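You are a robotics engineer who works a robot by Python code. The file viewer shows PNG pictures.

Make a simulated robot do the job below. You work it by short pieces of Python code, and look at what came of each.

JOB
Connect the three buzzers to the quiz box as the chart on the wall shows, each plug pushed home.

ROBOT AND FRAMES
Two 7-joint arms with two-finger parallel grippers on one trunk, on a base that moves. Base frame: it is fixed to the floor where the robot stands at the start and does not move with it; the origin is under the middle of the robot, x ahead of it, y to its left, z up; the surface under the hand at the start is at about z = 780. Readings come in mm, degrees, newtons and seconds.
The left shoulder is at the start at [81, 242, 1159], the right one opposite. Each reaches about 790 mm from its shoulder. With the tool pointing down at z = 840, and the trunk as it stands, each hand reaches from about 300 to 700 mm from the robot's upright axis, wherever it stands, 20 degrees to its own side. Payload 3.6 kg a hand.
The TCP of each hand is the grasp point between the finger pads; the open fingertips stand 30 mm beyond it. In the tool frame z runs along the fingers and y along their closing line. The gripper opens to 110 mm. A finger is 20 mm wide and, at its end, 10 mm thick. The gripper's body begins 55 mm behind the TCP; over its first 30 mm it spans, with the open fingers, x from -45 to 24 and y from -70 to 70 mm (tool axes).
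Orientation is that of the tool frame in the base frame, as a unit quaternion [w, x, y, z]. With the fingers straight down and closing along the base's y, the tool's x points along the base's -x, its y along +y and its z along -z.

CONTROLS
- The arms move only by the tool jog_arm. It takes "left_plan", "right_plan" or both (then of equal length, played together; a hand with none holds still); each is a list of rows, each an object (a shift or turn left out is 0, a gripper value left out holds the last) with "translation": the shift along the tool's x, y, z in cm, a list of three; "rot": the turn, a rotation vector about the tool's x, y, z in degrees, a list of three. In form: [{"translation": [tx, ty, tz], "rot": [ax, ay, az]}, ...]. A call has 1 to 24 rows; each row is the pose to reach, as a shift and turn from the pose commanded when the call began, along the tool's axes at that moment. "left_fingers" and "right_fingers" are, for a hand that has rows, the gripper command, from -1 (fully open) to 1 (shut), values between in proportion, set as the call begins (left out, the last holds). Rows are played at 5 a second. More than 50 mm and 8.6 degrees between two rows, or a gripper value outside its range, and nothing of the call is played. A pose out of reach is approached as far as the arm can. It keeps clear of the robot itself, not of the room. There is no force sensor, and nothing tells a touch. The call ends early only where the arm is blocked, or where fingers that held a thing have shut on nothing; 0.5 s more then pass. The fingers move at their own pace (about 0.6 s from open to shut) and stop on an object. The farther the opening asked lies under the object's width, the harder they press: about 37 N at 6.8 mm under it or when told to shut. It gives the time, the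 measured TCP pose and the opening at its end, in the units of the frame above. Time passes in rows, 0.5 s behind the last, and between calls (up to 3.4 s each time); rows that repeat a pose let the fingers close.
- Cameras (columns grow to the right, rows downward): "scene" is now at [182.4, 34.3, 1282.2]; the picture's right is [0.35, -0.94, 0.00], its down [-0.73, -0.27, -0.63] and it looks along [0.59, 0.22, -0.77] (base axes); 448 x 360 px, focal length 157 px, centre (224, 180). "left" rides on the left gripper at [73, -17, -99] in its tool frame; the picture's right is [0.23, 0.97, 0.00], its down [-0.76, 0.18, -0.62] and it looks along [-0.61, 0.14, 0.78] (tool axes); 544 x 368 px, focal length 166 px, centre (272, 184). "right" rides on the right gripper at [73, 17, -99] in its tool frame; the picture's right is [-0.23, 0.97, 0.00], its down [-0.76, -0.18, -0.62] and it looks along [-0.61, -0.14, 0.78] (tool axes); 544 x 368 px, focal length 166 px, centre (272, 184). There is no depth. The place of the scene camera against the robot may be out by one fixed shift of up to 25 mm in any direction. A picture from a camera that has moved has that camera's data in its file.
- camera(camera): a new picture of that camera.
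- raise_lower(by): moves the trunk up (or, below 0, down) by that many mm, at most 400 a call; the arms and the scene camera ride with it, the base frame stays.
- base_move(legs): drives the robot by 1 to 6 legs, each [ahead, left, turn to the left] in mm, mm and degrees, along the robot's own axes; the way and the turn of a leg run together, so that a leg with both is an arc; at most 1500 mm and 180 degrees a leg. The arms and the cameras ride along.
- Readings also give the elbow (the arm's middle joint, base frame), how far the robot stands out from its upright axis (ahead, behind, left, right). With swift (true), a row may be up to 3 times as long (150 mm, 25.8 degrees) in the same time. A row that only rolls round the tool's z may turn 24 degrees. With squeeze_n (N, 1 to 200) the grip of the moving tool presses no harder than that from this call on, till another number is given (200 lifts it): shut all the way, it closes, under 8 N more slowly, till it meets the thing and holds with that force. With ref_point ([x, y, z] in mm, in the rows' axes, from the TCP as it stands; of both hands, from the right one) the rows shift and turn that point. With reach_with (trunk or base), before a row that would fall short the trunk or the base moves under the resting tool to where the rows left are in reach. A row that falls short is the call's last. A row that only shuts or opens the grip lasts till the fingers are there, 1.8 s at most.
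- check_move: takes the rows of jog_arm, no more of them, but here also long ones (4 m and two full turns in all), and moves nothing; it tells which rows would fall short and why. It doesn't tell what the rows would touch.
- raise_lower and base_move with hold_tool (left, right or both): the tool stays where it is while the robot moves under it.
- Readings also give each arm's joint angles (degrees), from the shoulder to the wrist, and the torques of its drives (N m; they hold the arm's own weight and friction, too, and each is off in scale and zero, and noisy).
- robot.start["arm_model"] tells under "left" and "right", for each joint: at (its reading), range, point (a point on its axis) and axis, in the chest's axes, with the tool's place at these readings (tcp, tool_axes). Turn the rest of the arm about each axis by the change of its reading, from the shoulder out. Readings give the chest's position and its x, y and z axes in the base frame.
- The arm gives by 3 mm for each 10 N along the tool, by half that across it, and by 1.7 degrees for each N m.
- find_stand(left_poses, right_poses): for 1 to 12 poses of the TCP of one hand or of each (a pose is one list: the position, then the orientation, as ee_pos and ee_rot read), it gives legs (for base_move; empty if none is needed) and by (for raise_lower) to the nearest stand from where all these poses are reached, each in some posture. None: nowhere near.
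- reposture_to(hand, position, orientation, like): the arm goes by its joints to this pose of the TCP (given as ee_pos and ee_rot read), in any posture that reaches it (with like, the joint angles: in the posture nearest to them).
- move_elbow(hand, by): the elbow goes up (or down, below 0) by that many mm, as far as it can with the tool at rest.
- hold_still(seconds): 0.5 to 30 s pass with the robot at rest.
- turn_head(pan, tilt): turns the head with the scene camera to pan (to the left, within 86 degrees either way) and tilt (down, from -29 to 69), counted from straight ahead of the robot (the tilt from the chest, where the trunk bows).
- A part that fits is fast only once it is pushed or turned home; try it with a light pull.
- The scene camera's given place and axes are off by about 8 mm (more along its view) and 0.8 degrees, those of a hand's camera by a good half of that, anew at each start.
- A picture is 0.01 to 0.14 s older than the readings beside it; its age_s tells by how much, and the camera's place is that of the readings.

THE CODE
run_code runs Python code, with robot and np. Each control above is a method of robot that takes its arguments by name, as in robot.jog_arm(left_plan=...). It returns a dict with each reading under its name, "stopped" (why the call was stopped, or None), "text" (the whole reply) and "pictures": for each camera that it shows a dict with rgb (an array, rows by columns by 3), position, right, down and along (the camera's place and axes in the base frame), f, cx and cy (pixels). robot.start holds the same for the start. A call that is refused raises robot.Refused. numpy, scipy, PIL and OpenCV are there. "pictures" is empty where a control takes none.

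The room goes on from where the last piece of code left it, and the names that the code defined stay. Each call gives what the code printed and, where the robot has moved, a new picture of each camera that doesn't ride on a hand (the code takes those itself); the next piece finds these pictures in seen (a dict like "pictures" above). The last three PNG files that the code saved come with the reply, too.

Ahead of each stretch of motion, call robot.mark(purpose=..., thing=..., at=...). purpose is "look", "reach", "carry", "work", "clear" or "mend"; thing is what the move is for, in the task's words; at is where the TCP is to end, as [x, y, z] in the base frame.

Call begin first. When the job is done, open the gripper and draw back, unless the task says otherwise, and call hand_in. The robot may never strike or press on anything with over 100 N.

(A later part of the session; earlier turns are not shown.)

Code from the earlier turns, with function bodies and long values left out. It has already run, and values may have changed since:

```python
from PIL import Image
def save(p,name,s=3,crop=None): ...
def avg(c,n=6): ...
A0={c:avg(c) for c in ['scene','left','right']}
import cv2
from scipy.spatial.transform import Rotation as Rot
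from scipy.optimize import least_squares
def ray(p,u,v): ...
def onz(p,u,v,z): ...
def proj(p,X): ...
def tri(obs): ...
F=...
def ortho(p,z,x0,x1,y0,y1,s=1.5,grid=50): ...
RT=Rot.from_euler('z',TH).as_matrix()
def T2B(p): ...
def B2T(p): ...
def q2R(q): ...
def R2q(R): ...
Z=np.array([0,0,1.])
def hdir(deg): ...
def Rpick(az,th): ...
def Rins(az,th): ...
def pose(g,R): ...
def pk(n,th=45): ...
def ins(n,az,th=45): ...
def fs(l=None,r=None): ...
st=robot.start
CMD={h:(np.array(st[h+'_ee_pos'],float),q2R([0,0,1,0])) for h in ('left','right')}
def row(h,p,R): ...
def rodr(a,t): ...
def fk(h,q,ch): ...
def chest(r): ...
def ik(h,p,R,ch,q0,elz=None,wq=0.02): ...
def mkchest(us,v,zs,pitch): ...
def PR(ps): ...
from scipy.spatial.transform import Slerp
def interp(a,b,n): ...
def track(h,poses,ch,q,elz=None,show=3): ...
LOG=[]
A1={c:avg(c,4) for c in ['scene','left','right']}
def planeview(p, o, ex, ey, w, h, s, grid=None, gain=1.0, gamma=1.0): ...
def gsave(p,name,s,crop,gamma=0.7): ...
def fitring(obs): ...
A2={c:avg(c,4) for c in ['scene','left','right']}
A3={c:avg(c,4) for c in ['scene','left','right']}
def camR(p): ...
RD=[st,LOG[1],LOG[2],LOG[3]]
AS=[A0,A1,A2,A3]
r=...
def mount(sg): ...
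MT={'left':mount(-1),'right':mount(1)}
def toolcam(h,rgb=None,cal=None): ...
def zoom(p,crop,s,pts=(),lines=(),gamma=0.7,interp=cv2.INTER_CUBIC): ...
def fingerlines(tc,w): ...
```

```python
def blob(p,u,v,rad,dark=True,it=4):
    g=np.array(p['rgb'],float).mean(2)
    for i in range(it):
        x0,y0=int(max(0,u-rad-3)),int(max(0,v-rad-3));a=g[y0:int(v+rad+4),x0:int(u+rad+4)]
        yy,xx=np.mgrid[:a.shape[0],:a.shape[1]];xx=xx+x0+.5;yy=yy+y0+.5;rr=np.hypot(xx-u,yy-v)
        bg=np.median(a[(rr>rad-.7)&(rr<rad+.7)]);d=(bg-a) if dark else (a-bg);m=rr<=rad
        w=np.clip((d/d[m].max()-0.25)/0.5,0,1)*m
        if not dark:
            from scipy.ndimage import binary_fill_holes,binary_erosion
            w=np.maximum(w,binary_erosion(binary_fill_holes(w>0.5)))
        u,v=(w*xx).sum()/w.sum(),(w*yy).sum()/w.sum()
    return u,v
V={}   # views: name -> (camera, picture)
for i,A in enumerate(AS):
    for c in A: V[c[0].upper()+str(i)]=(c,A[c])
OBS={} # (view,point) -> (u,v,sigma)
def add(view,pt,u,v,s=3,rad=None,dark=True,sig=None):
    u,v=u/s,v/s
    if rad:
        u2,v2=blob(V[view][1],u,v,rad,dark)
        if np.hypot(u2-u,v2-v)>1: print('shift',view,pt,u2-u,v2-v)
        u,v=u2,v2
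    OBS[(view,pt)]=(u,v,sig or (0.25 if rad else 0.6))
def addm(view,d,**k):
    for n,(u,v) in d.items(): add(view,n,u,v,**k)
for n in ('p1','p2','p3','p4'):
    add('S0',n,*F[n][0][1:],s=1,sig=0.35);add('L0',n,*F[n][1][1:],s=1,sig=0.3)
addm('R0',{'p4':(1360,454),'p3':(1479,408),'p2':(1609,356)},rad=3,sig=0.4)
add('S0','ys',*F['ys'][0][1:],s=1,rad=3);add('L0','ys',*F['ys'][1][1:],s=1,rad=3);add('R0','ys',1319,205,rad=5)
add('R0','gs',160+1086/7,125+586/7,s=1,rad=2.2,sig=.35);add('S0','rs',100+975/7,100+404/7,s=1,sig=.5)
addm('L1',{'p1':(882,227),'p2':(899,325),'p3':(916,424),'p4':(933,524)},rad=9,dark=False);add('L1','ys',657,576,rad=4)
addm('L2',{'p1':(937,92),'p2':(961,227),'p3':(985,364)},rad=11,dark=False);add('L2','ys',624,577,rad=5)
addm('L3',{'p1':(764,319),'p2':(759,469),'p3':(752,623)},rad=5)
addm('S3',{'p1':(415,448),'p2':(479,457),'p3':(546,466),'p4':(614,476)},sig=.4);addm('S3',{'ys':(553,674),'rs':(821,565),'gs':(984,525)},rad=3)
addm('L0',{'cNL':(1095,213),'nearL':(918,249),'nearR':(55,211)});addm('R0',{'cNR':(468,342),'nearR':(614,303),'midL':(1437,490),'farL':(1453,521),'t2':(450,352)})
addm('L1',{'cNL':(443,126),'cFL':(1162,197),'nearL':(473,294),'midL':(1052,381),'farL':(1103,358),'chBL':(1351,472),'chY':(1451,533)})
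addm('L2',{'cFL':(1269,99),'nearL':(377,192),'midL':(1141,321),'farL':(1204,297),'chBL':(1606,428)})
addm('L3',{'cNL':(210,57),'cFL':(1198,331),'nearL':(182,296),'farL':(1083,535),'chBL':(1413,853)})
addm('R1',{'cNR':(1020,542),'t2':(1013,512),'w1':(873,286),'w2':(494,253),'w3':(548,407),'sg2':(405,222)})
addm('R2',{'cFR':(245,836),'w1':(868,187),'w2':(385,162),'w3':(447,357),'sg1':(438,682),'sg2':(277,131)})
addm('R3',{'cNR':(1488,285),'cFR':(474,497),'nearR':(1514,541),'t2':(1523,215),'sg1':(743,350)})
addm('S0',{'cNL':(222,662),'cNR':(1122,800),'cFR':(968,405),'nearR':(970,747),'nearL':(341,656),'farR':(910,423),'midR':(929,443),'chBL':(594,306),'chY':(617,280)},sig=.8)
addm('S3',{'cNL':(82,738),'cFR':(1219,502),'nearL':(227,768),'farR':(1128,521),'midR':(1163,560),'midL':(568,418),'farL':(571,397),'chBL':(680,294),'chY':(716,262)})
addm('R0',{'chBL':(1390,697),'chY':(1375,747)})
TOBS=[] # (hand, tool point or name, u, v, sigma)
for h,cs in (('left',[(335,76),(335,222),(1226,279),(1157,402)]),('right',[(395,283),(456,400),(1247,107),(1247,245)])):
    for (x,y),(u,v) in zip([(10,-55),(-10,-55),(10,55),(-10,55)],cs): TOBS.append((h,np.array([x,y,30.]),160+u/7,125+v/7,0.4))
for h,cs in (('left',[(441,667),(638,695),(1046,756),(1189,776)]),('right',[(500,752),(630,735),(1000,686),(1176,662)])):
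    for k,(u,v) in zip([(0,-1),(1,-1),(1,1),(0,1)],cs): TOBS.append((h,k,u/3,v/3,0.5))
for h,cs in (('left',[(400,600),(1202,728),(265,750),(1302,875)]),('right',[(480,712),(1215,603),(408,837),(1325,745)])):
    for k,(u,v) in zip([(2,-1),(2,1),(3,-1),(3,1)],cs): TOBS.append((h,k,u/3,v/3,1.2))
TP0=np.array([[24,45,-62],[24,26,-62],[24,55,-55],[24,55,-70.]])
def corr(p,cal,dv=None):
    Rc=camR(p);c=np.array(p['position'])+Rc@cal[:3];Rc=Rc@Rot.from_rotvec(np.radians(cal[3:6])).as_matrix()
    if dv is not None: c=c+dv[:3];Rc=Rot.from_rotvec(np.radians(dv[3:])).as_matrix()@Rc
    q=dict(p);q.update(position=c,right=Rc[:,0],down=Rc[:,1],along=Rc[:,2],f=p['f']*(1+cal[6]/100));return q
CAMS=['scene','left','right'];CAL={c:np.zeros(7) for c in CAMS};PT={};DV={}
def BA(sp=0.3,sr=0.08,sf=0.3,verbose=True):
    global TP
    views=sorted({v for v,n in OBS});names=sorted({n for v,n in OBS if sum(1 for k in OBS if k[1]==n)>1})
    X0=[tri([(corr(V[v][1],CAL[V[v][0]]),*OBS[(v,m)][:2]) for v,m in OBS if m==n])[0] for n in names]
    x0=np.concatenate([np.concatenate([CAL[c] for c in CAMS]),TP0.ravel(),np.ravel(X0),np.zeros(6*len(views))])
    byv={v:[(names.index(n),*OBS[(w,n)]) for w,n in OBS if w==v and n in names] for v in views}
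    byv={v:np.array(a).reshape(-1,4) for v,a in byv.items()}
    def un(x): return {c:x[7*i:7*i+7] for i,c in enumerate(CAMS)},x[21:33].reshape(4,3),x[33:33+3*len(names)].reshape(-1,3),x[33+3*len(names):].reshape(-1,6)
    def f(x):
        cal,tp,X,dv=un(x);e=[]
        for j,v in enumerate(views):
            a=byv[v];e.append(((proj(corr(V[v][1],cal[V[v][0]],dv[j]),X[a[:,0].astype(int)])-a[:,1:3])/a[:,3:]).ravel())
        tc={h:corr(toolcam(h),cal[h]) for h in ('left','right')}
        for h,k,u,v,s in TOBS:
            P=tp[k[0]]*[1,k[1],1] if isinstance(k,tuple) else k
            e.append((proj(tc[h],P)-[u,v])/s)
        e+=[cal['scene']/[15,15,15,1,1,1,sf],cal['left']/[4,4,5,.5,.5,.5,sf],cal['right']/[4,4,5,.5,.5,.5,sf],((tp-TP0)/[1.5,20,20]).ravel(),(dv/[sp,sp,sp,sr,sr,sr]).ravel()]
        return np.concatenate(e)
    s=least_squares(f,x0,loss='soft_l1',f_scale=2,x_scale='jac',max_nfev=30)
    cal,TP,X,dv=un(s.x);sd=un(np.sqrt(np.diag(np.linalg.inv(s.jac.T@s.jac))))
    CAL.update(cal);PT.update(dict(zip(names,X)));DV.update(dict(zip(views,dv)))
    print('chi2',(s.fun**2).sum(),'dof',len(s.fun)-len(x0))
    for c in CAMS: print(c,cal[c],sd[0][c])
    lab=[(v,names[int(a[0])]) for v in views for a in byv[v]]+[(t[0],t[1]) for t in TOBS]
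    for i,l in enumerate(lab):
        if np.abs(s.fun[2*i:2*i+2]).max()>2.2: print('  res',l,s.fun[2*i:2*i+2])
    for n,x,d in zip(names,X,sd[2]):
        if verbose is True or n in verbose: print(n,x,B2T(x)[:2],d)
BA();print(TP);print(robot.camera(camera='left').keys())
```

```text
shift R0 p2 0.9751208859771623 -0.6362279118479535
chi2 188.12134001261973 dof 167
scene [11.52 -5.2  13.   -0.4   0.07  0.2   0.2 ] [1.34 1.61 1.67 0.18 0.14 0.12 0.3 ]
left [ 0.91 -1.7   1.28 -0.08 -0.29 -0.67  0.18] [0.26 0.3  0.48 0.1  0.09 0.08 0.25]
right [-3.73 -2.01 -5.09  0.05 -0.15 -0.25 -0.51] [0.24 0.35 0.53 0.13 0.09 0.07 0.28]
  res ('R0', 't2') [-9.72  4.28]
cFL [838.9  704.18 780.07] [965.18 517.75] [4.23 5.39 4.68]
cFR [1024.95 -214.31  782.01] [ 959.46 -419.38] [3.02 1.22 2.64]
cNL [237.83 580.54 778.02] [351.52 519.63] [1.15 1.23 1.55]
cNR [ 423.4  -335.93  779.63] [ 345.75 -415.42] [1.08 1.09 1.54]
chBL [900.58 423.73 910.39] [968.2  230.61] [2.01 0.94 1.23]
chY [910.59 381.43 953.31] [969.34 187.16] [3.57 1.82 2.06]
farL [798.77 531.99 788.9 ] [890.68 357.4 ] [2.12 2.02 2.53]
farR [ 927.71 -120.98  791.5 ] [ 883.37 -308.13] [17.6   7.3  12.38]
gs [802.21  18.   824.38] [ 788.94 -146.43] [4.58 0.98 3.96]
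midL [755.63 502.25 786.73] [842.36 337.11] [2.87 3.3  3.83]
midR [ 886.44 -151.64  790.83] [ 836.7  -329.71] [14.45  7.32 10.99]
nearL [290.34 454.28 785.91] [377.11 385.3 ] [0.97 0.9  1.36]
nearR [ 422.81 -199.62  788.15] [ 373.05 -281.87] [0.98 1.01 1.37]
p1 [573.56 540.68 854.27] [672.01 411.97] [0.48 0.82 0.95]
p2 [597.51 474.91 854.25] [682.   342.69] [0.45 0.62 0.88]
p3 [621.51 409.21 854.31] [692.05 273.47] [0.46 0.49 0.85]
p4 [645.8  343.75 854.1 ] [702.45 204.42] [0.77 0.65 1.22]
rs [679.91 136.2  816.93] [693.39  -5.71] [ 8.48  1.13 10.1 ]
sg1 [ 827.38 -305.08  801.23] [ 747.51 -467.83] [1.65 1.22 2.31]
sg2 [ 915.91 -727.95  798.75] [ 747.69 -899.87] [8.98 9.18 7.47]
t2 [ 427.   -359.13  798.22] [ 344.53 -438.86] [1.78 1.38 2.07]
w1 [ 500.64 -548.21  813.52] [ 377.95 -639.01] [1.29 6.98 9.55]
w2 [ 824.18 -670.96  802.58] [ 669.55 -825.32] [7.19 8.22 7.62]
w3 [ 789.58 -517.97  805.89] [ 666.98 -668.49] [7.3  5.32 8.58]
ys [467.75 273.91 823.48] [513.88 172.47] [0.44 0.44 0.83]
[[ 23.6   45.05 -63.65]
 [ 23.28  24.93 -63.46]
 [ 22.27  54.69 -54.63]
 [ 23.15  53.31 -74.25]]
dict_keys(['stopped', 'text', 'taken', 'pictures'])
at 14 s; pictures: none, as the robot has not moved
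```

```python
del OBS[('R0','t2')]
LAST=LOG[-1]
def toolpose(p,h):
    Rt=camR(p)@MT[h][1].T;return np.array(p['position'])-Rt@MT[h][0],Rt
def meas(h): return toolpose(robot.camera(camera=h)['pictures'][h],h)
def sync(hs=('left','right')):
    for h in hs: CMD[h]=meas(h)
def fing(w): return float(np.clip(1-2*w/110,-1,1))
def ease(n): 
    t=np.linspace(0,1,n+1)[1:];return 0.5*t+0.5*(3*t**2-2*t**3)
def line(a,b,n,e=True):
    sl=Slerp([0,1],Rot.from_matrix([a[1],b[1]]))
    return [(a[0]+(b[0]-a[0])*t,sl(min(t,1)).as_matrix()) for t in (ease(n) if e else np.linspace(0,1,n+1)[1:])]
def plans(pl):
    n=max(len(v) for v in pl.values())
    return {h+'_plan':[row(h,*x) for x in (v+[v[-1]]*(n-len(v)))] for h,v in pl.items()}
def check(pl): return robot.check_move(**plans(pl))['text']
def go(pl,w={},**kw):
    global LAST
    k=plans(pl);k.update({h+'_fingers':fing(x) for h,x in w.items()});k.update(kw)
    r=robot.jog_arm(**k);LAST=r;LOG.append(r)
    print('t',r['time'],'stopped',r['stopped'],'chest',r.get('chest position'),'out',r.get('stands out'),r.get('robot x, y, heading'))
    for h in pl:
        CMD[h]=pl[h][-1];m=meas(h)
        print(h,'ee',r[h+'_ee_pos'],'err',np.array(r[h+'_ee_pos'])-CMD[h][0],'camerr',m[0]-CMD[h][0],np.degrees(Rot.from_matrix(m[1]@CMD[h][1].T).as_rotvec()),'w',r[h+'_width'])
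        print('   q',r[h+'_joint angles'],'tq',r[h+'_joint torques'],'elbowT',B2T(r[h+'_elbow']).round())
    return r
NV=[4]
def snap(cs=('scene','left','right'),n=4):
    A={c:avg(c,n) for c in cs};i=NV[0];NV[0]+=1
    for c in A: V[c[0].upper()+str(i)]=(c,A[c])
    print('view',i);return A
def cv_(name): return corr(V[name][1],CAL[V[name][0]])
GP=np.array([-4.7,0,24.7])
def gpose(g,R): return np.array(g,float)-R@GP,R
sync()
tL=gpose(T2B([841,330,845]),Rpick(101.8,45));tR=gpose(T2B([838,-322,845]),Rpick(-78.2,45))
def arc(a,b,n,lift=0,hp=1.0,zp=1.0):
    # horizontal part leads (hp<1), height follows (zp>1)
    sl=Slerp([0,1],Rot.from_matrix([a[1],b[1]]));out=[]
    for t in ease(n):
        t=min(t,1);s=1-(1-t)**(1/hp);p=a[0]+(b[0]-a[0])*np.array([s,s,t**zp])+Z*lift*np.sin(np.pi*t)
        out.append((p,sl(t).as_matrix()))
    return out
pl={'left':arc(CMD['left'],tL,8,hp=.75,zp=1.7),'right':arc(CMD['right'],tR,8,hp=.75,zp=1.7)}
print([B2T(p+R@GP).round() for p,R in pl['left']])
c=check(pl);print(c)
if 'every row' in c:
    r=go(pl,{'left':36,'right':36});print(r['text'][-300:],r['pictures'].keys())
    A=snap()
    for c in ('left','right'): save(A[c],c+'.png',3)
```

```text
[array([715., 318., 937.]), array([736., 320., 932.]), array([761., 322., 923.]), array([785., 325., 910.]), array([807., 327., 893.]), array([824., 328., 875.]), array([836., 329., 858.]), array([841., 330., 845.])]
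every row is in reach
t 17.0 stopped None chest [252.7, 63.8, 1061.9] out [739.0, 308.0, 370.0, 379.0] [151.6, 44.6, 11.3]
left ee [759.1, 482.2, 867.0] err [0.46 1.04 1.21] camerr [-0.06 -0.18  1.69] [-0.01  0.04  0.07] w 36.4
   q [112.7, 13.8, -121.0, 49.7, 118.0, -120.4, -14.6] tq [20.21, -0.21, 3.47, -2.34, -0.56, -0.65, 0.07] elbowT [ 587.  302. 1076.]
right ee [883.1, -130.4, 865.8] err [-0.15 -0.42  0.01] camerr [-2.59 -1.31 -0.25] [0.2  0.28 0.16] w 36.1
   q [112.6, 15.5, -120.2, 51.5, 116.5, -119.8, -15.1] tq [19.22, 1.19, 3.55, -2.73, -0.72, -0.54, 0.1] elbowT [ 584. -294. 1080.]
[190.0, -160.0]
trunk travel left (down, up): [-176.0, 587.0]
robot x, y, heading: [151.6, 44.6, 11.3]
stands out: [739.0, 308.0, 370.0, 379.0]
chest position: [252.7, 63.8, 1061.9]
chest axes: [[0.9404, 0.1917, -0.2807], [-0.1998, 0.9798, 0.0], [0.2751, 0.0561, 0.9598]]
head pan, tilt: [20.2, 50.8] dict_keys([])
view 4
at 17 s; pictures: scene, left.png, right.png
```

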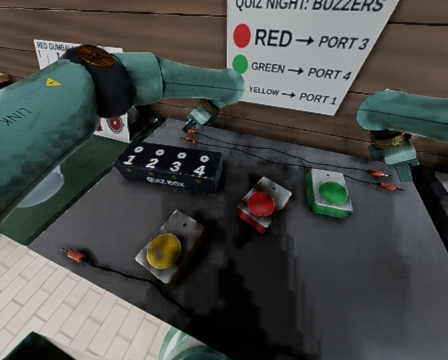

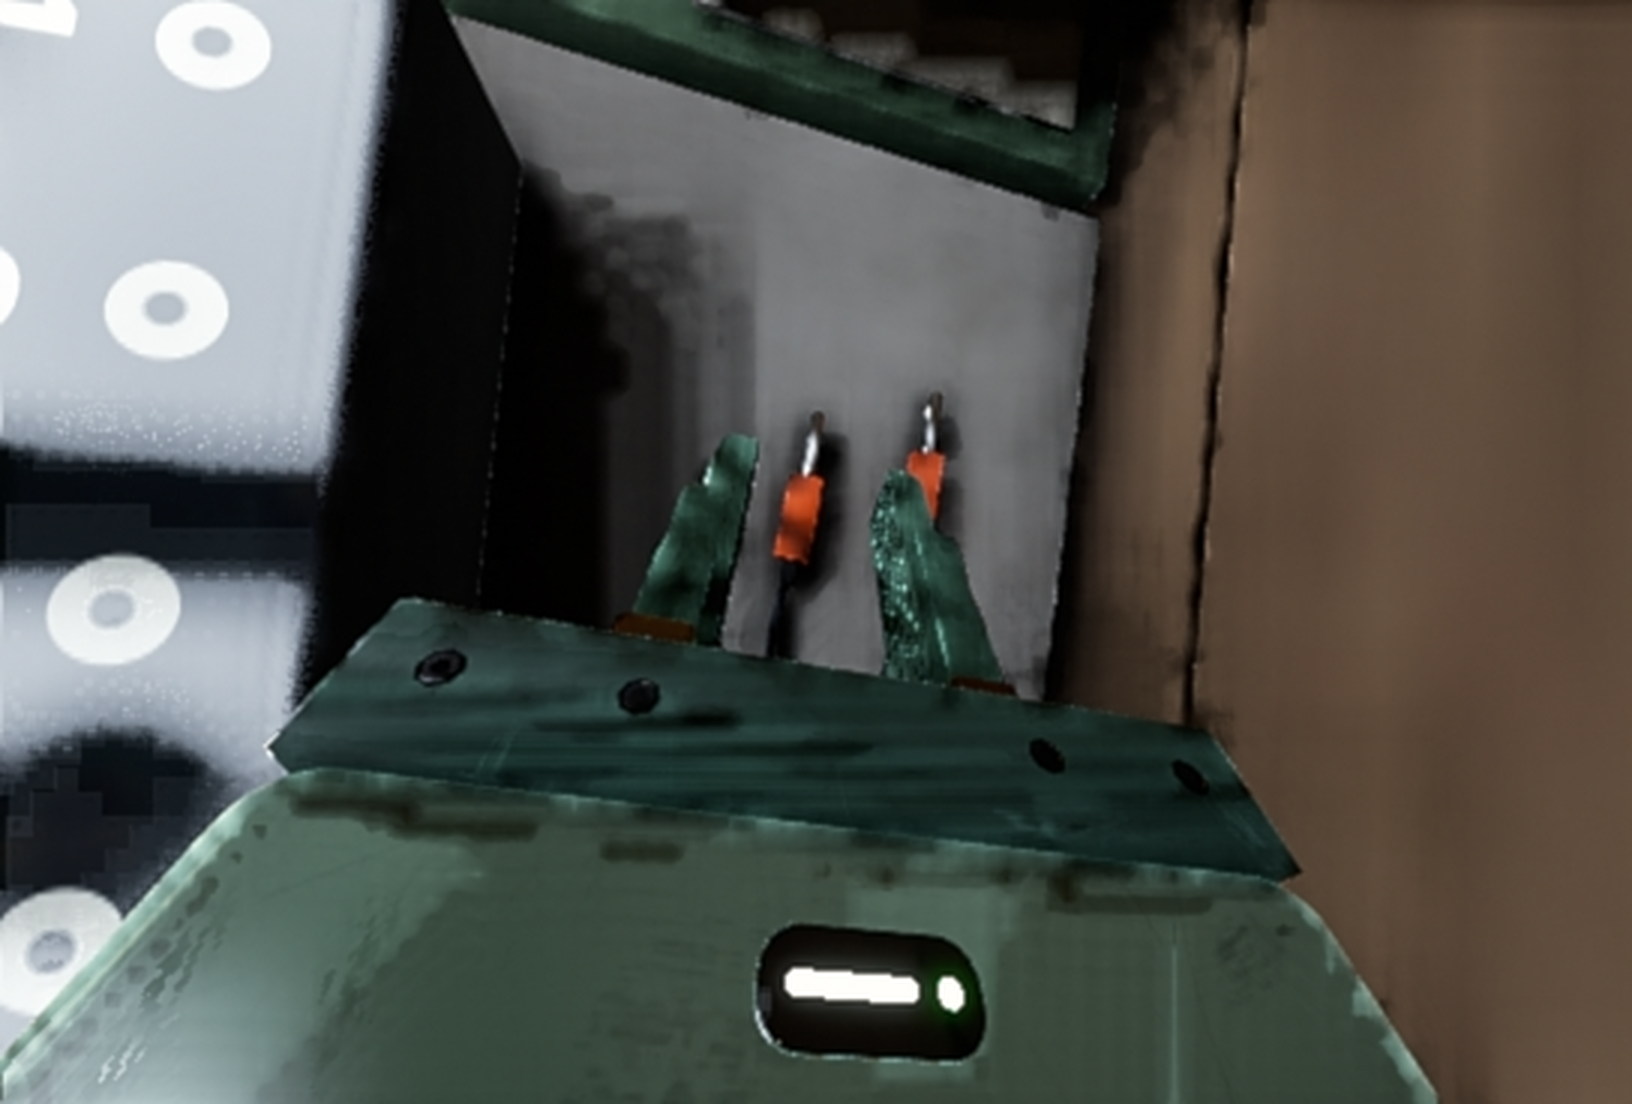

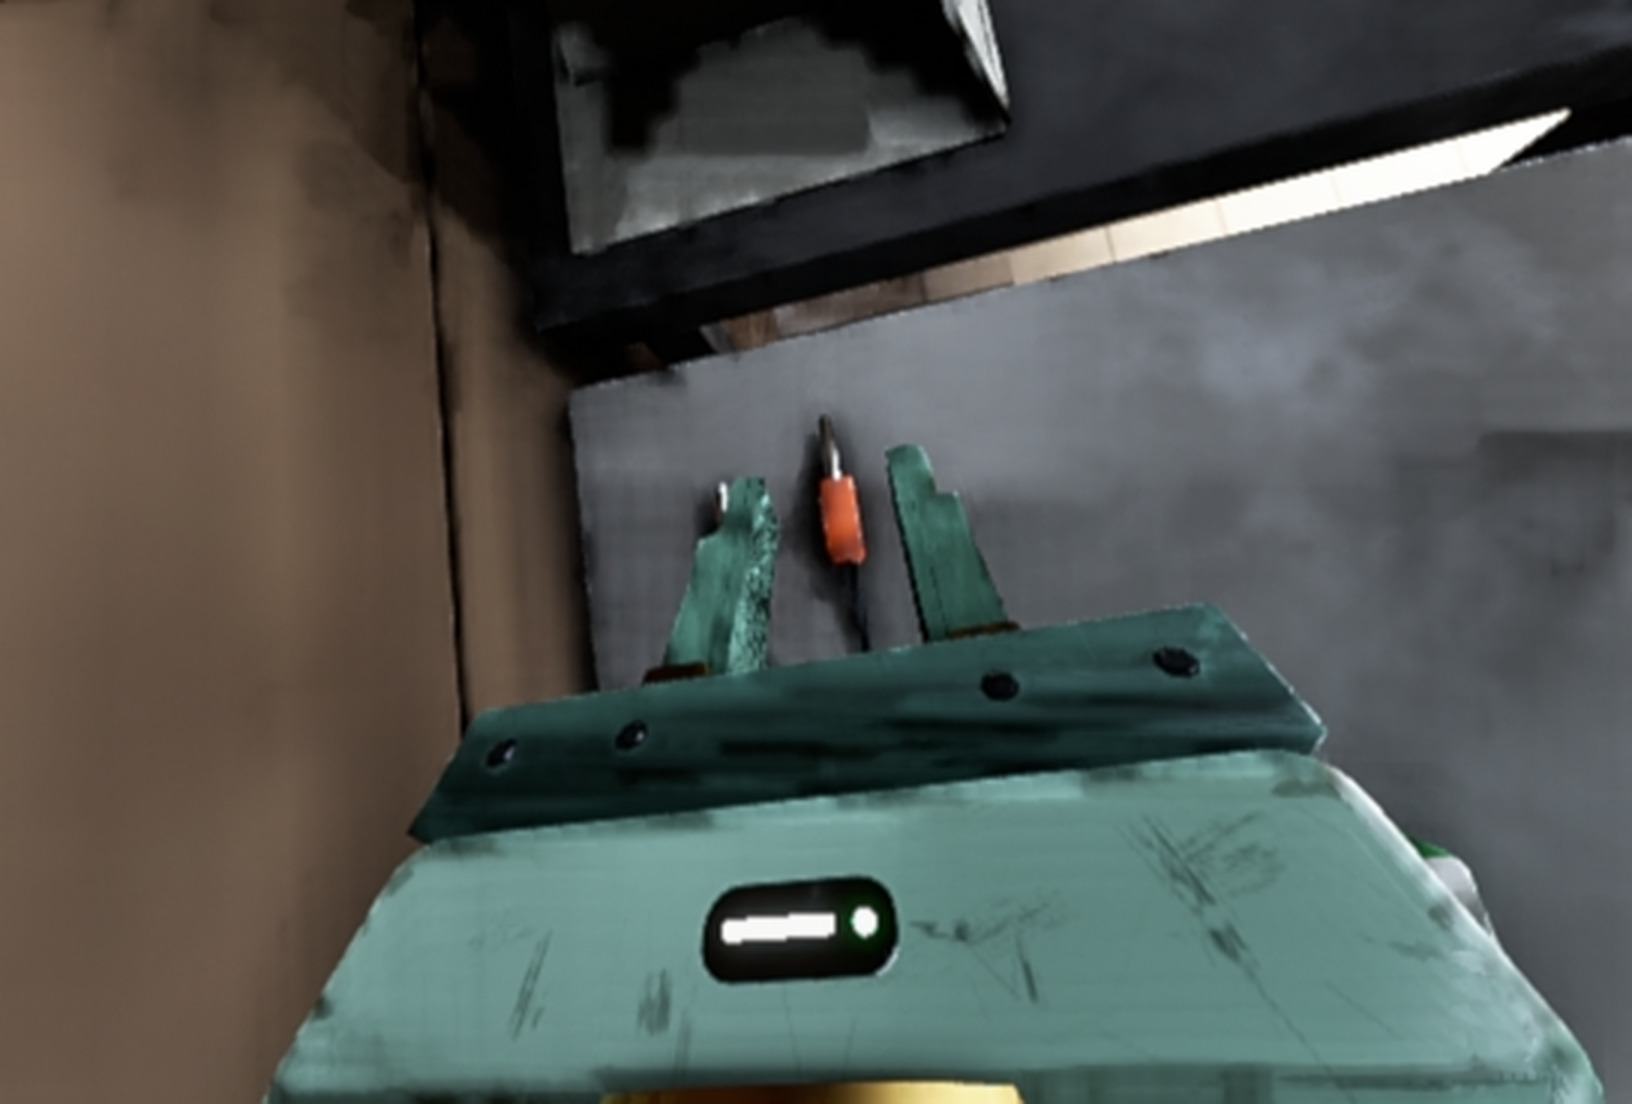

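```python
addm('L4',{'p1':(212,42),'p2':(165,308),'p3':(112,608),'p4':(51,950)},sig=.35)
addm('L4',{'cFL':(1100,217),'midL':(799,519)},sig=.45)
addm('R4',{'cFR':(569,393),'midR':(843,519)},sig=.45);add('R4','sg1',1008,130,sig=1)
BA(sp=0.8,sr=0.12,verbose=('p1','p2','p3','p4','midL','midR','cFL','cFR','cNL','cNR','nearL','nearR','ys','gs'))
print({k:v.round(1).tolist() for k,v in DV.items()})
for h in ('left','right'): print(h,fk(h,LAST[h+'_joint angles'],chest(LAST))[0]-CMD[h][0],[meas(h)[0]-CMD[h][0] for i in range(2)])
ims=[]
for v,n in (('L4','midL'),('R4','midR')):
    c=B2T(PT[n]);ims.append(planeview(cv_(v),[0,0,788],-RT[:,1],RT[:,0],(-c[1]-60,-c[1]+60),(c[0]-25,c[0]+25),12,5,gamma=.8))
Image.fromarray(np.vstack([i[:,:1440] for i in ims])).save('a.png')
Image.fromarray(np.hstack([zoom(A[h],(225,125,320,215),8,lines=fingerlines(corr(toolcam(h),CAL[h]),36.2)) for h in ('left','right')])).save('b.png')
```

```text
chi2 70.02666184998148 dof 183
scene [11.8  -6.16 13.33 -0.5   0.    0.23  0.16] [1.53 1.85 1.77 0.2  0.15 0.14 0.3 ]
left [ 0.97 -1.5   1.32 -0.01 -0.31 -0.67  0.1 ] [0.28 0.36 0.46 0.13 0.1  0.09 0.24]
right [-3.79 -1.79 -5.22  0.14 -0.13 -0.22 -0.32] [0.26 0.41 0.51 0.15 0.1  0.08 0.27]
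cFL [838.07 704.09 781.09] [964.34 517.83] [2.11 3.47 2.94]
cFR [1025.93 -213.83  780.06] [ 960.52 -419.11] [2.36 1.31 2.49]
cNL [237.58 580.67 778.78] [351.31 519.81] [1.26 1.36 1.77]
cNR [ 423.27 -335.8   780.35] [ 345.66 -415.26] [1.19 1.29 1.8 ]
gs [802.23  18.19 823.56] [ 788.99 -146.24] [4.5  1.02 3.93]
midL [756.54 502.45 785.98] [843.3  337.12] [0.91 1.01 1.62]
midR [ 886.99 -151.87  789.39] [ 837.19 -330.04] [1.09 1.07 2.69]
nearL [290.03 454.46 786.4 ] [376.83 385.54] [1.08 1.01 1.51]
nearR [ 422.4  -199.54  788.32] [ 372.66 -281.7 ] [1.08 1.11 1.6 ]
p1 [573.31 540.79 854.53] [671.79 412.12] [0.58 0.74 0.85]
p2 [597.27 475.04 854.45] [681.79 342.87] [0.54 0.6  0.8 ]
p3 [621.25 409.38 854.4 ] [691.84 273.69] [0.52 0.53 0.78]
p4 [645.22 343.76 854.46] [701.89 204.55] [0.57 0.58 0.82]
ys [467.5  274.05 823.9 ] [513.67 172.65] [0.55 0.59 0.92]
{'L0': [0.1, -0.1, -0.0, 0.0, -0.0, -0.0], 'L1': [-0.4, -0.0, -0.2, -0.0, 0.1, 0.0], 'L2': [0.2, -0.2, -0.2, -0.0, -0.0, 0.0], 'L3': [-0.1, 0.3, -0.0, 0.1, 0.0, -0.1], 'R0': [-0.3, -0.0, 0.3, -0.0, 0.0, 0.0], 'R1': [-0.1, 0.2, -0.0, 0.0, 0.0, -0.0], 'R2': [0.3, 0.2, 0.1, 0.0, -0.0, 0.0], 'R3': [-0.1, -0.1, 0.2, -0.0, 0.0, 0.0], 'S0': [0.4, 0.2, 0.0, 0.0, -0.0, -0.0], 'S3': [-0.3, -0.2, -0.0, -0.1, 0.0, 0.0], 'L4': [0.2, 0.1, -0.1, 0.0, 0.0, 0.0], 'R4': [0.1, -0.3, 0.0, -0.0, -0.0, -0.1]}
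left [0.98 0.89 0.75] [array([-0.06, -0.18,  1.69]), array([-0.06, -0.18,  1.69])]
right [-0.11 -0.36 -1.67] [array([-2.59, -1.31, -0.25]), array([-2.59, -1.31, -0.25])]
at 17 s; pictures: a.png, b.png
```

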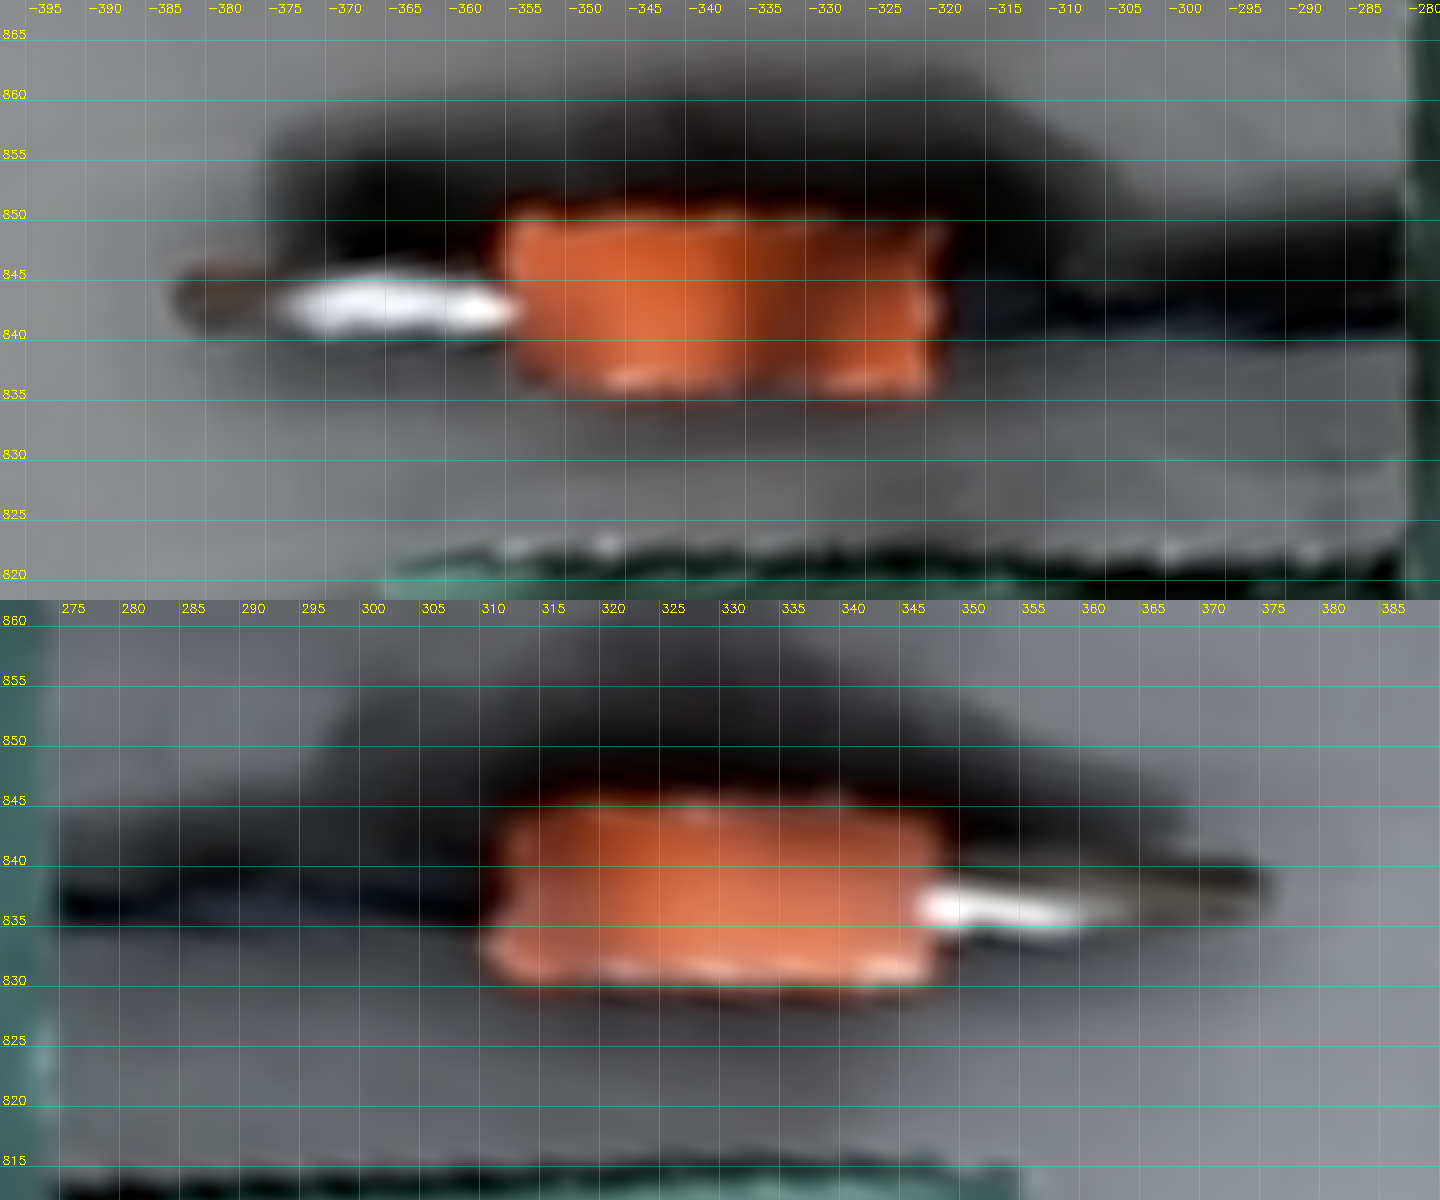

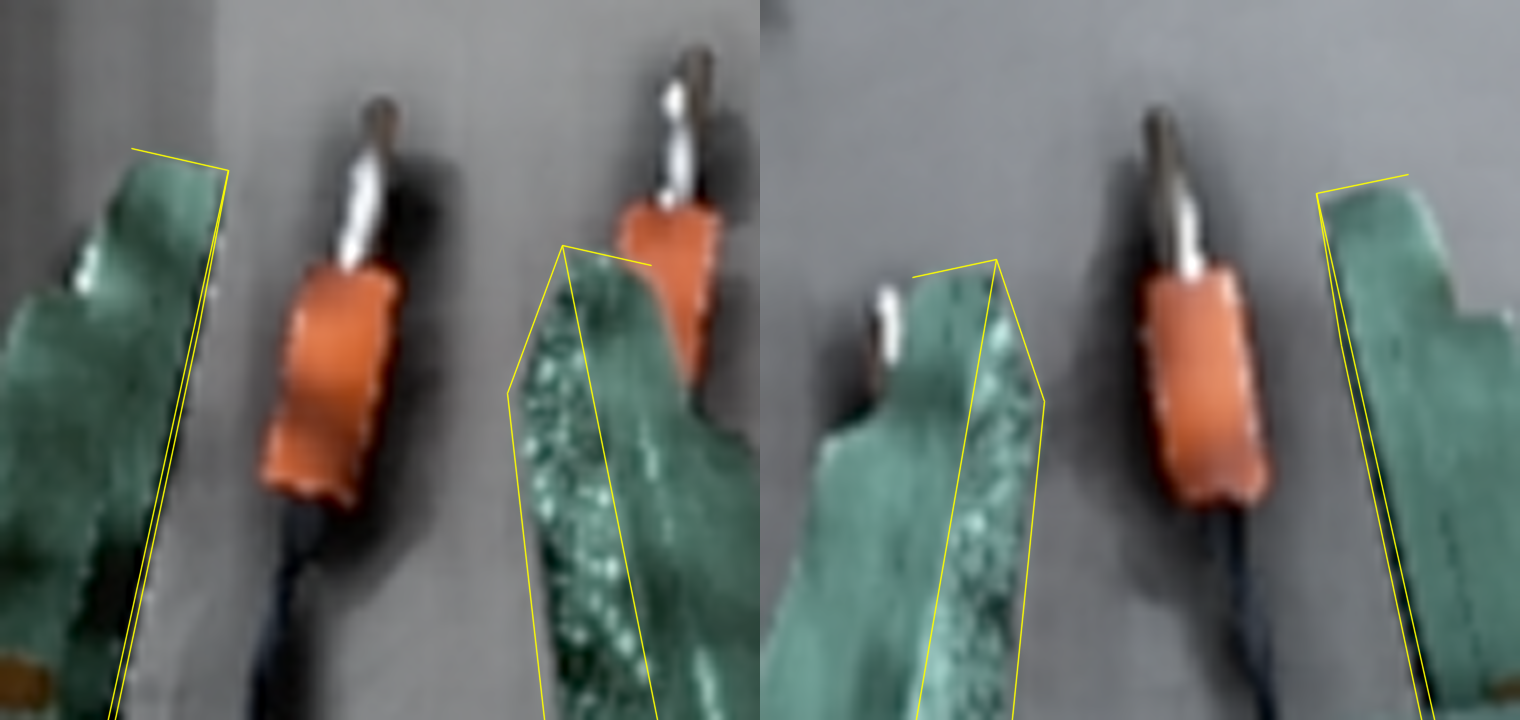

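```python
BA(sp=0.25,sr=0.05,verbose=('p1','p3','p4','midL','midR','cFL','cFR','cNL','cNR','nearL','nearR'))
sync()
tL=gpose(T2B([843,334.3,788]),Rpick(101.0,45));tR=gpose(T2B([837.3,-327.3,788]),Rpick(-77.8,45))
robot.mark(purpose='reach',thing='both plugs of the middle lead',at=tL[0].tolist())
pl={'left':arc(CMD['left'],tL,5,hp=.6),'right':arc(CMD['right'],tR,5,hp=.6)}
c=check(pl);print(c)
def gp(h):
    p,R=meas(h);return p+R@GP
if 'every row' in c:
    r=go(pl);A=snap()
    for h in ('left','right'): print(B2T(gp(h)))
    Image.fromarray(np.hstack([zoom(A[h],(225,115,320,215),8,lines=fingerlines(corr(toolcam(h),CAL[h]),36.2)) for h in ('left','right')])).save('b.png')
```

```text
chi2 83.44924319939923 dof 183
scene [12.08 -4.95 13.09 -0.39 -0.02  0.25  0.24] [1.19 1.49 1.63 0.16 0.11 0.1  0.31]
left [ 1.04 -1.54  1.28 -0.04 -0.34 -0.67  0.17] [0.21 0.26 0.43 0.07 0.06 0.07 0.21]
right [-3.84 -1.75 -5.18  0.17 -0.12 -0.25 -0.37] [0.21 0.3  0.48 0.11 0.07 0.06 0.24]
cFL [838.05 703.85 780.74] [964.28 517.6 ] [1.62 2.86 2.48]
cFR [1026.43 -213.89  779.24] [ 961.   -419.27] [1.66 1.02 1.89]
cNL [237.79 580.2  778.83] [351.41 519.31] [1.06 1.1  1.35]
cNR [ 423.23 -335.93  780.26] [ 345.59 -415.38] [0.99 1.02 1.36]
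midL [756.41 502.12 786.18] [843.11 336.83] [0.63 0.77 1.42]
midR [ 886.8  -151.69  789.11] [ 837.04 -329.83] [0.75 0.81 2.51]
nearL [290.32 454.12 786.67] [377.05 385.15] [0.88 0.82 1.19]
nearR [ 422.5  -199.62  788.42] [ 372.75 -281.81] [0.89 0.87 1.2 ]
p1 [573.36 540.5  854.58] [671.78 411.83] [0.35 0.4  0.51]
p3 [621.24 409.19 854.57] [691.79 273.5 ] [0.29 0.3  0.48]
p4 [645.17 343.63 854.68] [701.81 204.43] [0.35 0.39 0.53]
every row is in reach
t 18.5 stopped None chest [251.0, 63.2, 1063.2] out [740.0, 308.0, 359.0, 370.0] [151.6, 44.6, 11.3]
left ee [759.3, 485.8, 808.5] err [-0.22  0.06 -0.29] camerr [-0.77 -0.62 -0.85] [ 0.2   0.11 -0.06] w 36.3
   q [105.3, 12.1, -120.4, 44.3, 110.5, -113.4, -18.3] tq [18.13, -0.77, 2.88, -1.33, -0.21, -0.03, 0.05] elbowT [ 588.  291. 1038.]
right ee [884.9, -134.9, 809.3] err [1.35 0.44 0.51] camerr [1.01 0.3  3.36] [-0.05 -0.4   0.02] w 36.1
   q [105.8, 14.0, -119.9, 46.6, 109.5, -113.1, -17.8] tq [19.66, 1.58, 3.14, -2.35, -0.76, -0.47, 0.1] elbowT [ 586. -284. 1042.]
view 5
[842.11 333.93 787.2 ]
[ 838.5  -327.26  791.39]
at 19 s; pictures: scene, b.png
```

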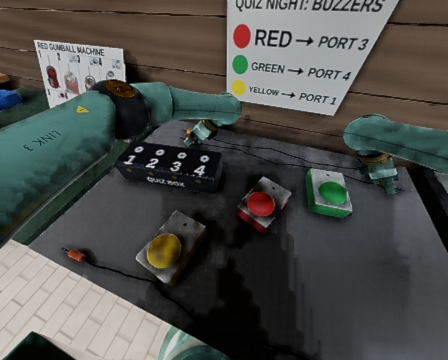

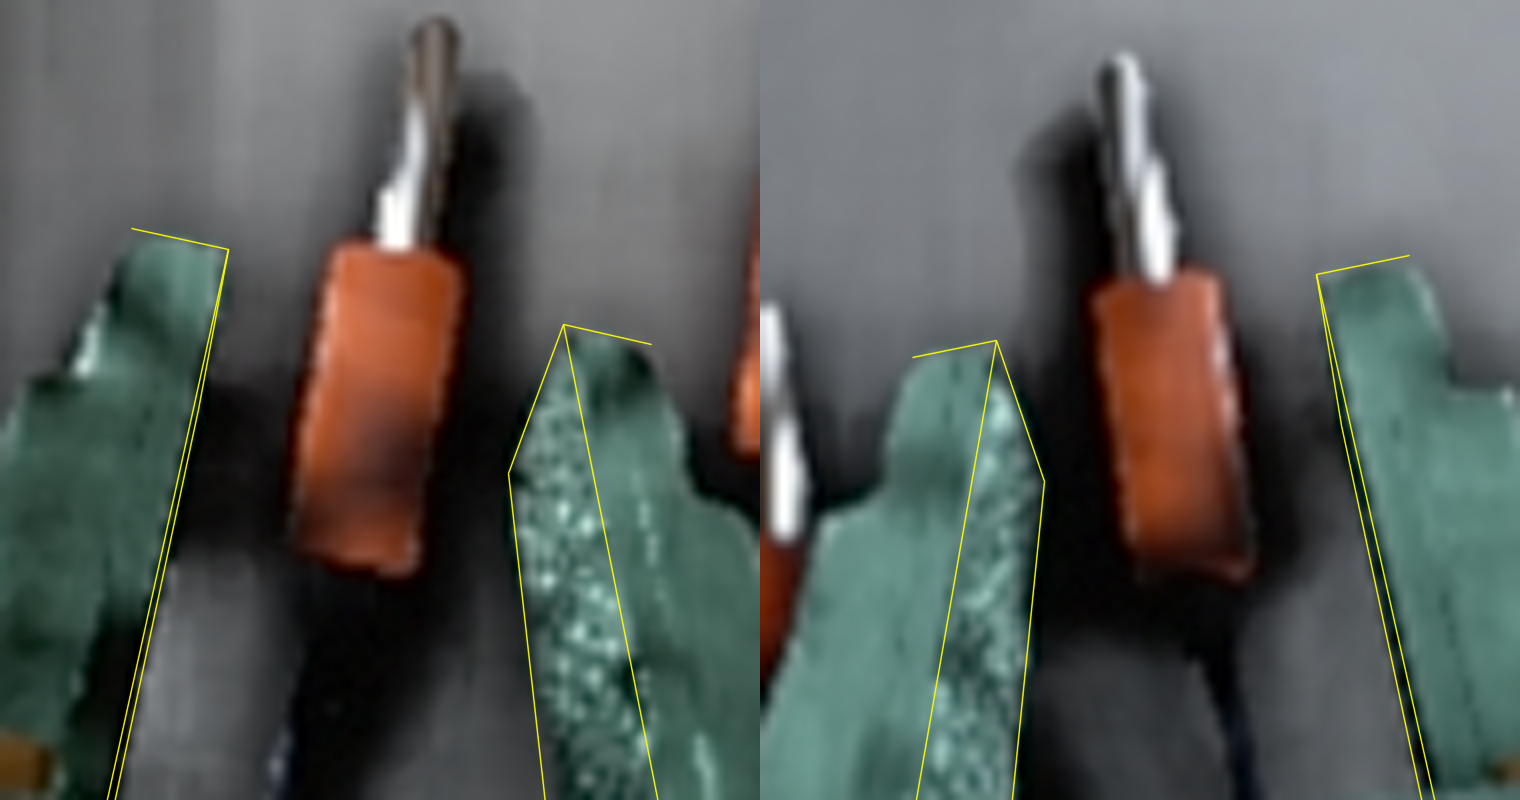

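```python
for h in ('left','right'): print(B2T(gp(h)),fk(h,LAST[h+'_joint angles'],chest(LAST))[0]-CMD[h][0])
print(LAST['chest axes'],LOG[-2]['chest axes'])
def plugview(p,c,z=788,w=60,hh=22,s=12,az=None):
    c=np.round(B2T(c));return planeview(p,[0,0,z],-RT[:,1],RT[:,0],(-c[1]-w,-c[1]+w),(c[0]-hh,c[0]+hh),s,5,gamma=.7)[:,:2*w*s]
Image.fromarray(np.vstack([plugview(cv_('L5'),PT['midL']),plugview(cv_('R5'),PT['midR'])])).save('a.png')
for c in ('left','right'): save(A[c],c+'.png',2)
```

```text
[842.11 333.93 787.2 ] [0.06 0.32 0.55]
[ 838.5  -327.26  791.39] [1.44 0.03 2.  ]
[[0.9407, 0.1919, -0.2798], [-0.1998, 0.9798, 0.0003], [0.2742, 0.0557, 0.9601]] [[0.9404, 0.1917, -0.2807], [-0.1998, 0.9798, 0.0], [0.2751, 0.0561, 0.9598]]
at 19 s; pictures: a.png, left.png, right.png
```

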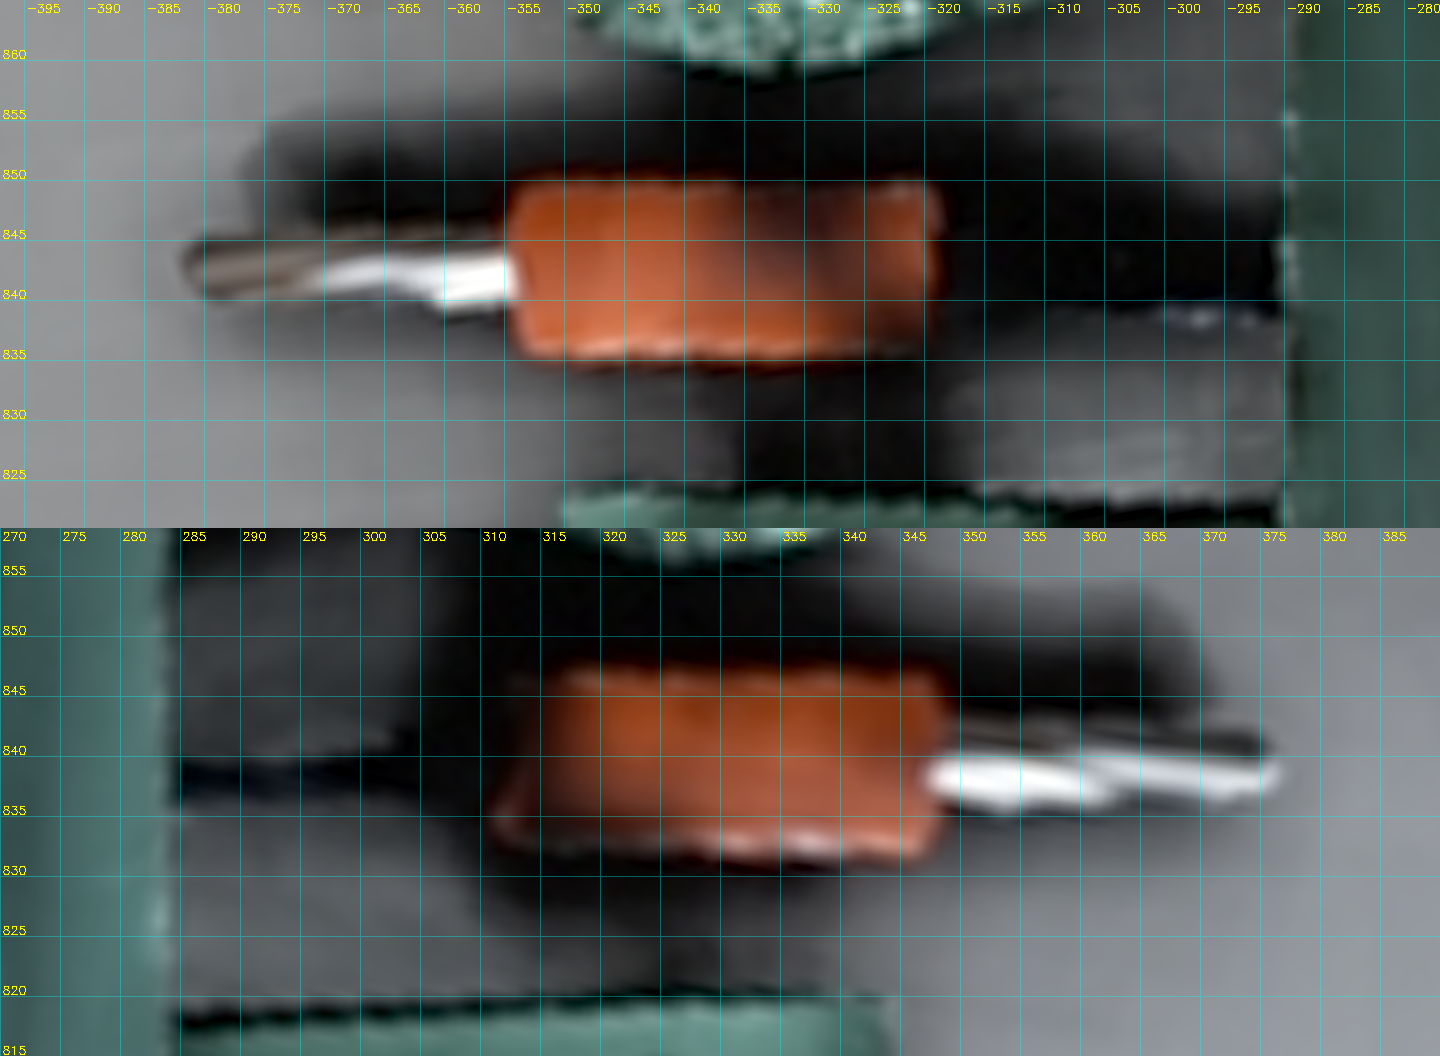

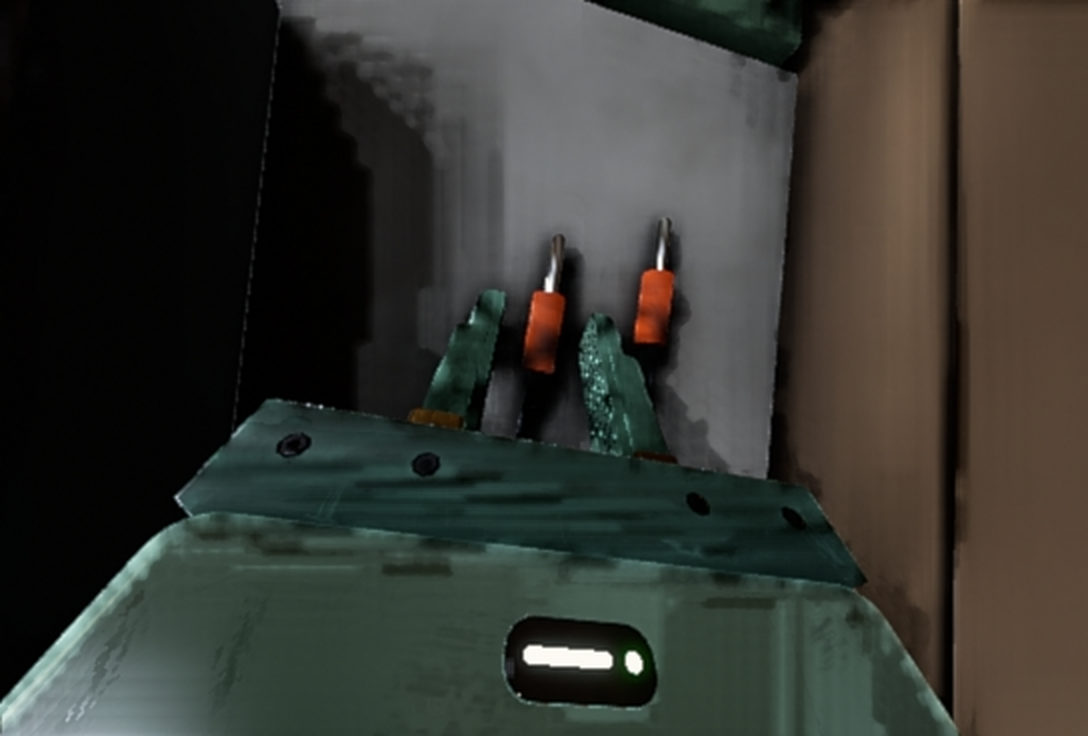

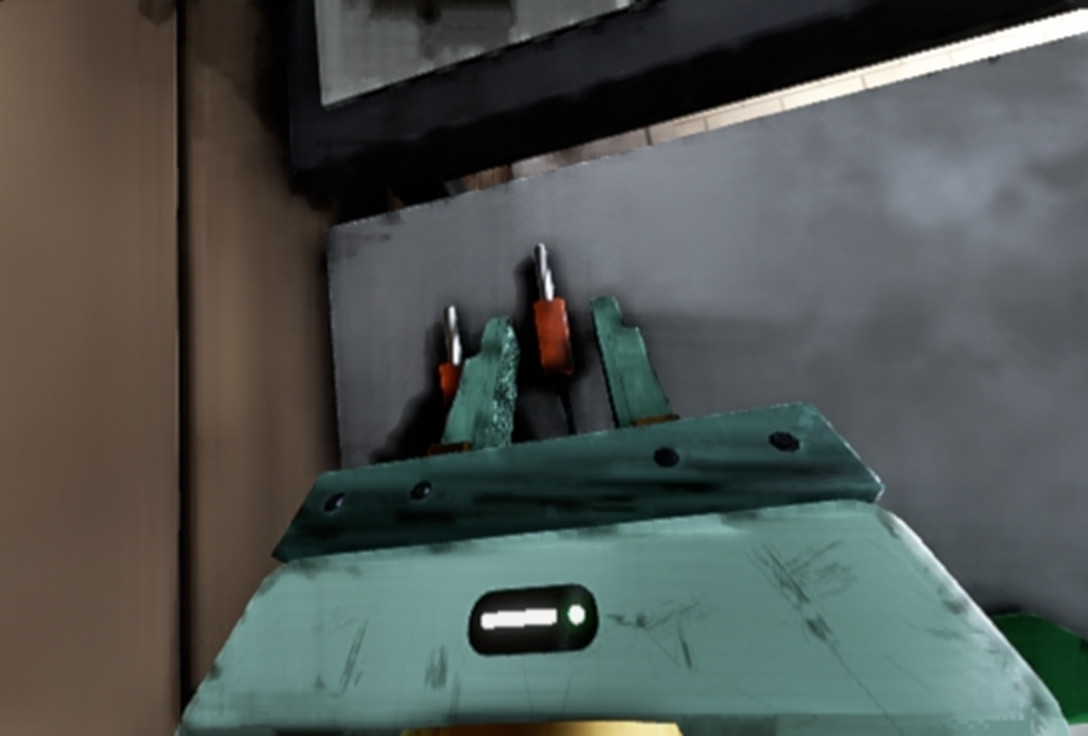

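```python
robot.mark(purpose='reach',thing='both plugs of the middle lead',at=CMD['left'][0].tolist())
def sh(h,d): return (CMD[h][0]+np.array(d,float),CMD[h][1])
pl={'left':[sh('left',[0,0,0.5])]*2,'right':[sh('right',[0.5,0,-2])]*2}
r=go(pl,{'left':0,'right':0});A=snap()
for h in ('left','right'): print(B2T(gp(h)))
Image.fromarray(np.hstack([zoom(A[h],(225,105,320,205),8) for h in ('left','right')])).save('b.png')
```

```text
t 19.2 stopped None chest [251.5, 63.5, 1063.0] out [739.0, 308.0, 360.0, 368.0] [151.6, 44.6, 11.3]
left ee [759.4, 485.5, 808.5] err [-0.12 -0.24 -0.79] camerr [-0.51 -0.87 -1.12] [ 0.33  0.2  -0.17] w 11.7
   q [105.4, 12.2, -120.5, 44.8, 110.6, -113.5, -18.0] tq [19.04, 0.55, 2.7, -1.13, -0.07, -0.41, 0.09] elbowT [ 590.  295. 1038.]
right ee [885.8, -135.4, 807.1] err [ 1.75 -0.06  0.31] camerr [ 1.46 -0.13  2.7 ] [-0.15 -0.43 -0.06] w 11.5
   q [105.5, 13.7, -119.8, 45.9, 109.2, -113.0, -18.2] tq [17.75, 0.27, 3.22, -2.55, -0.46, -0.24, 0.11] elbowT [ 588. -281. 1039.]
view 6
[842.32 333.68 787.47]
[ 839.31 -327.92  788.76]
at 19 s; pictures: scene, b.png
```

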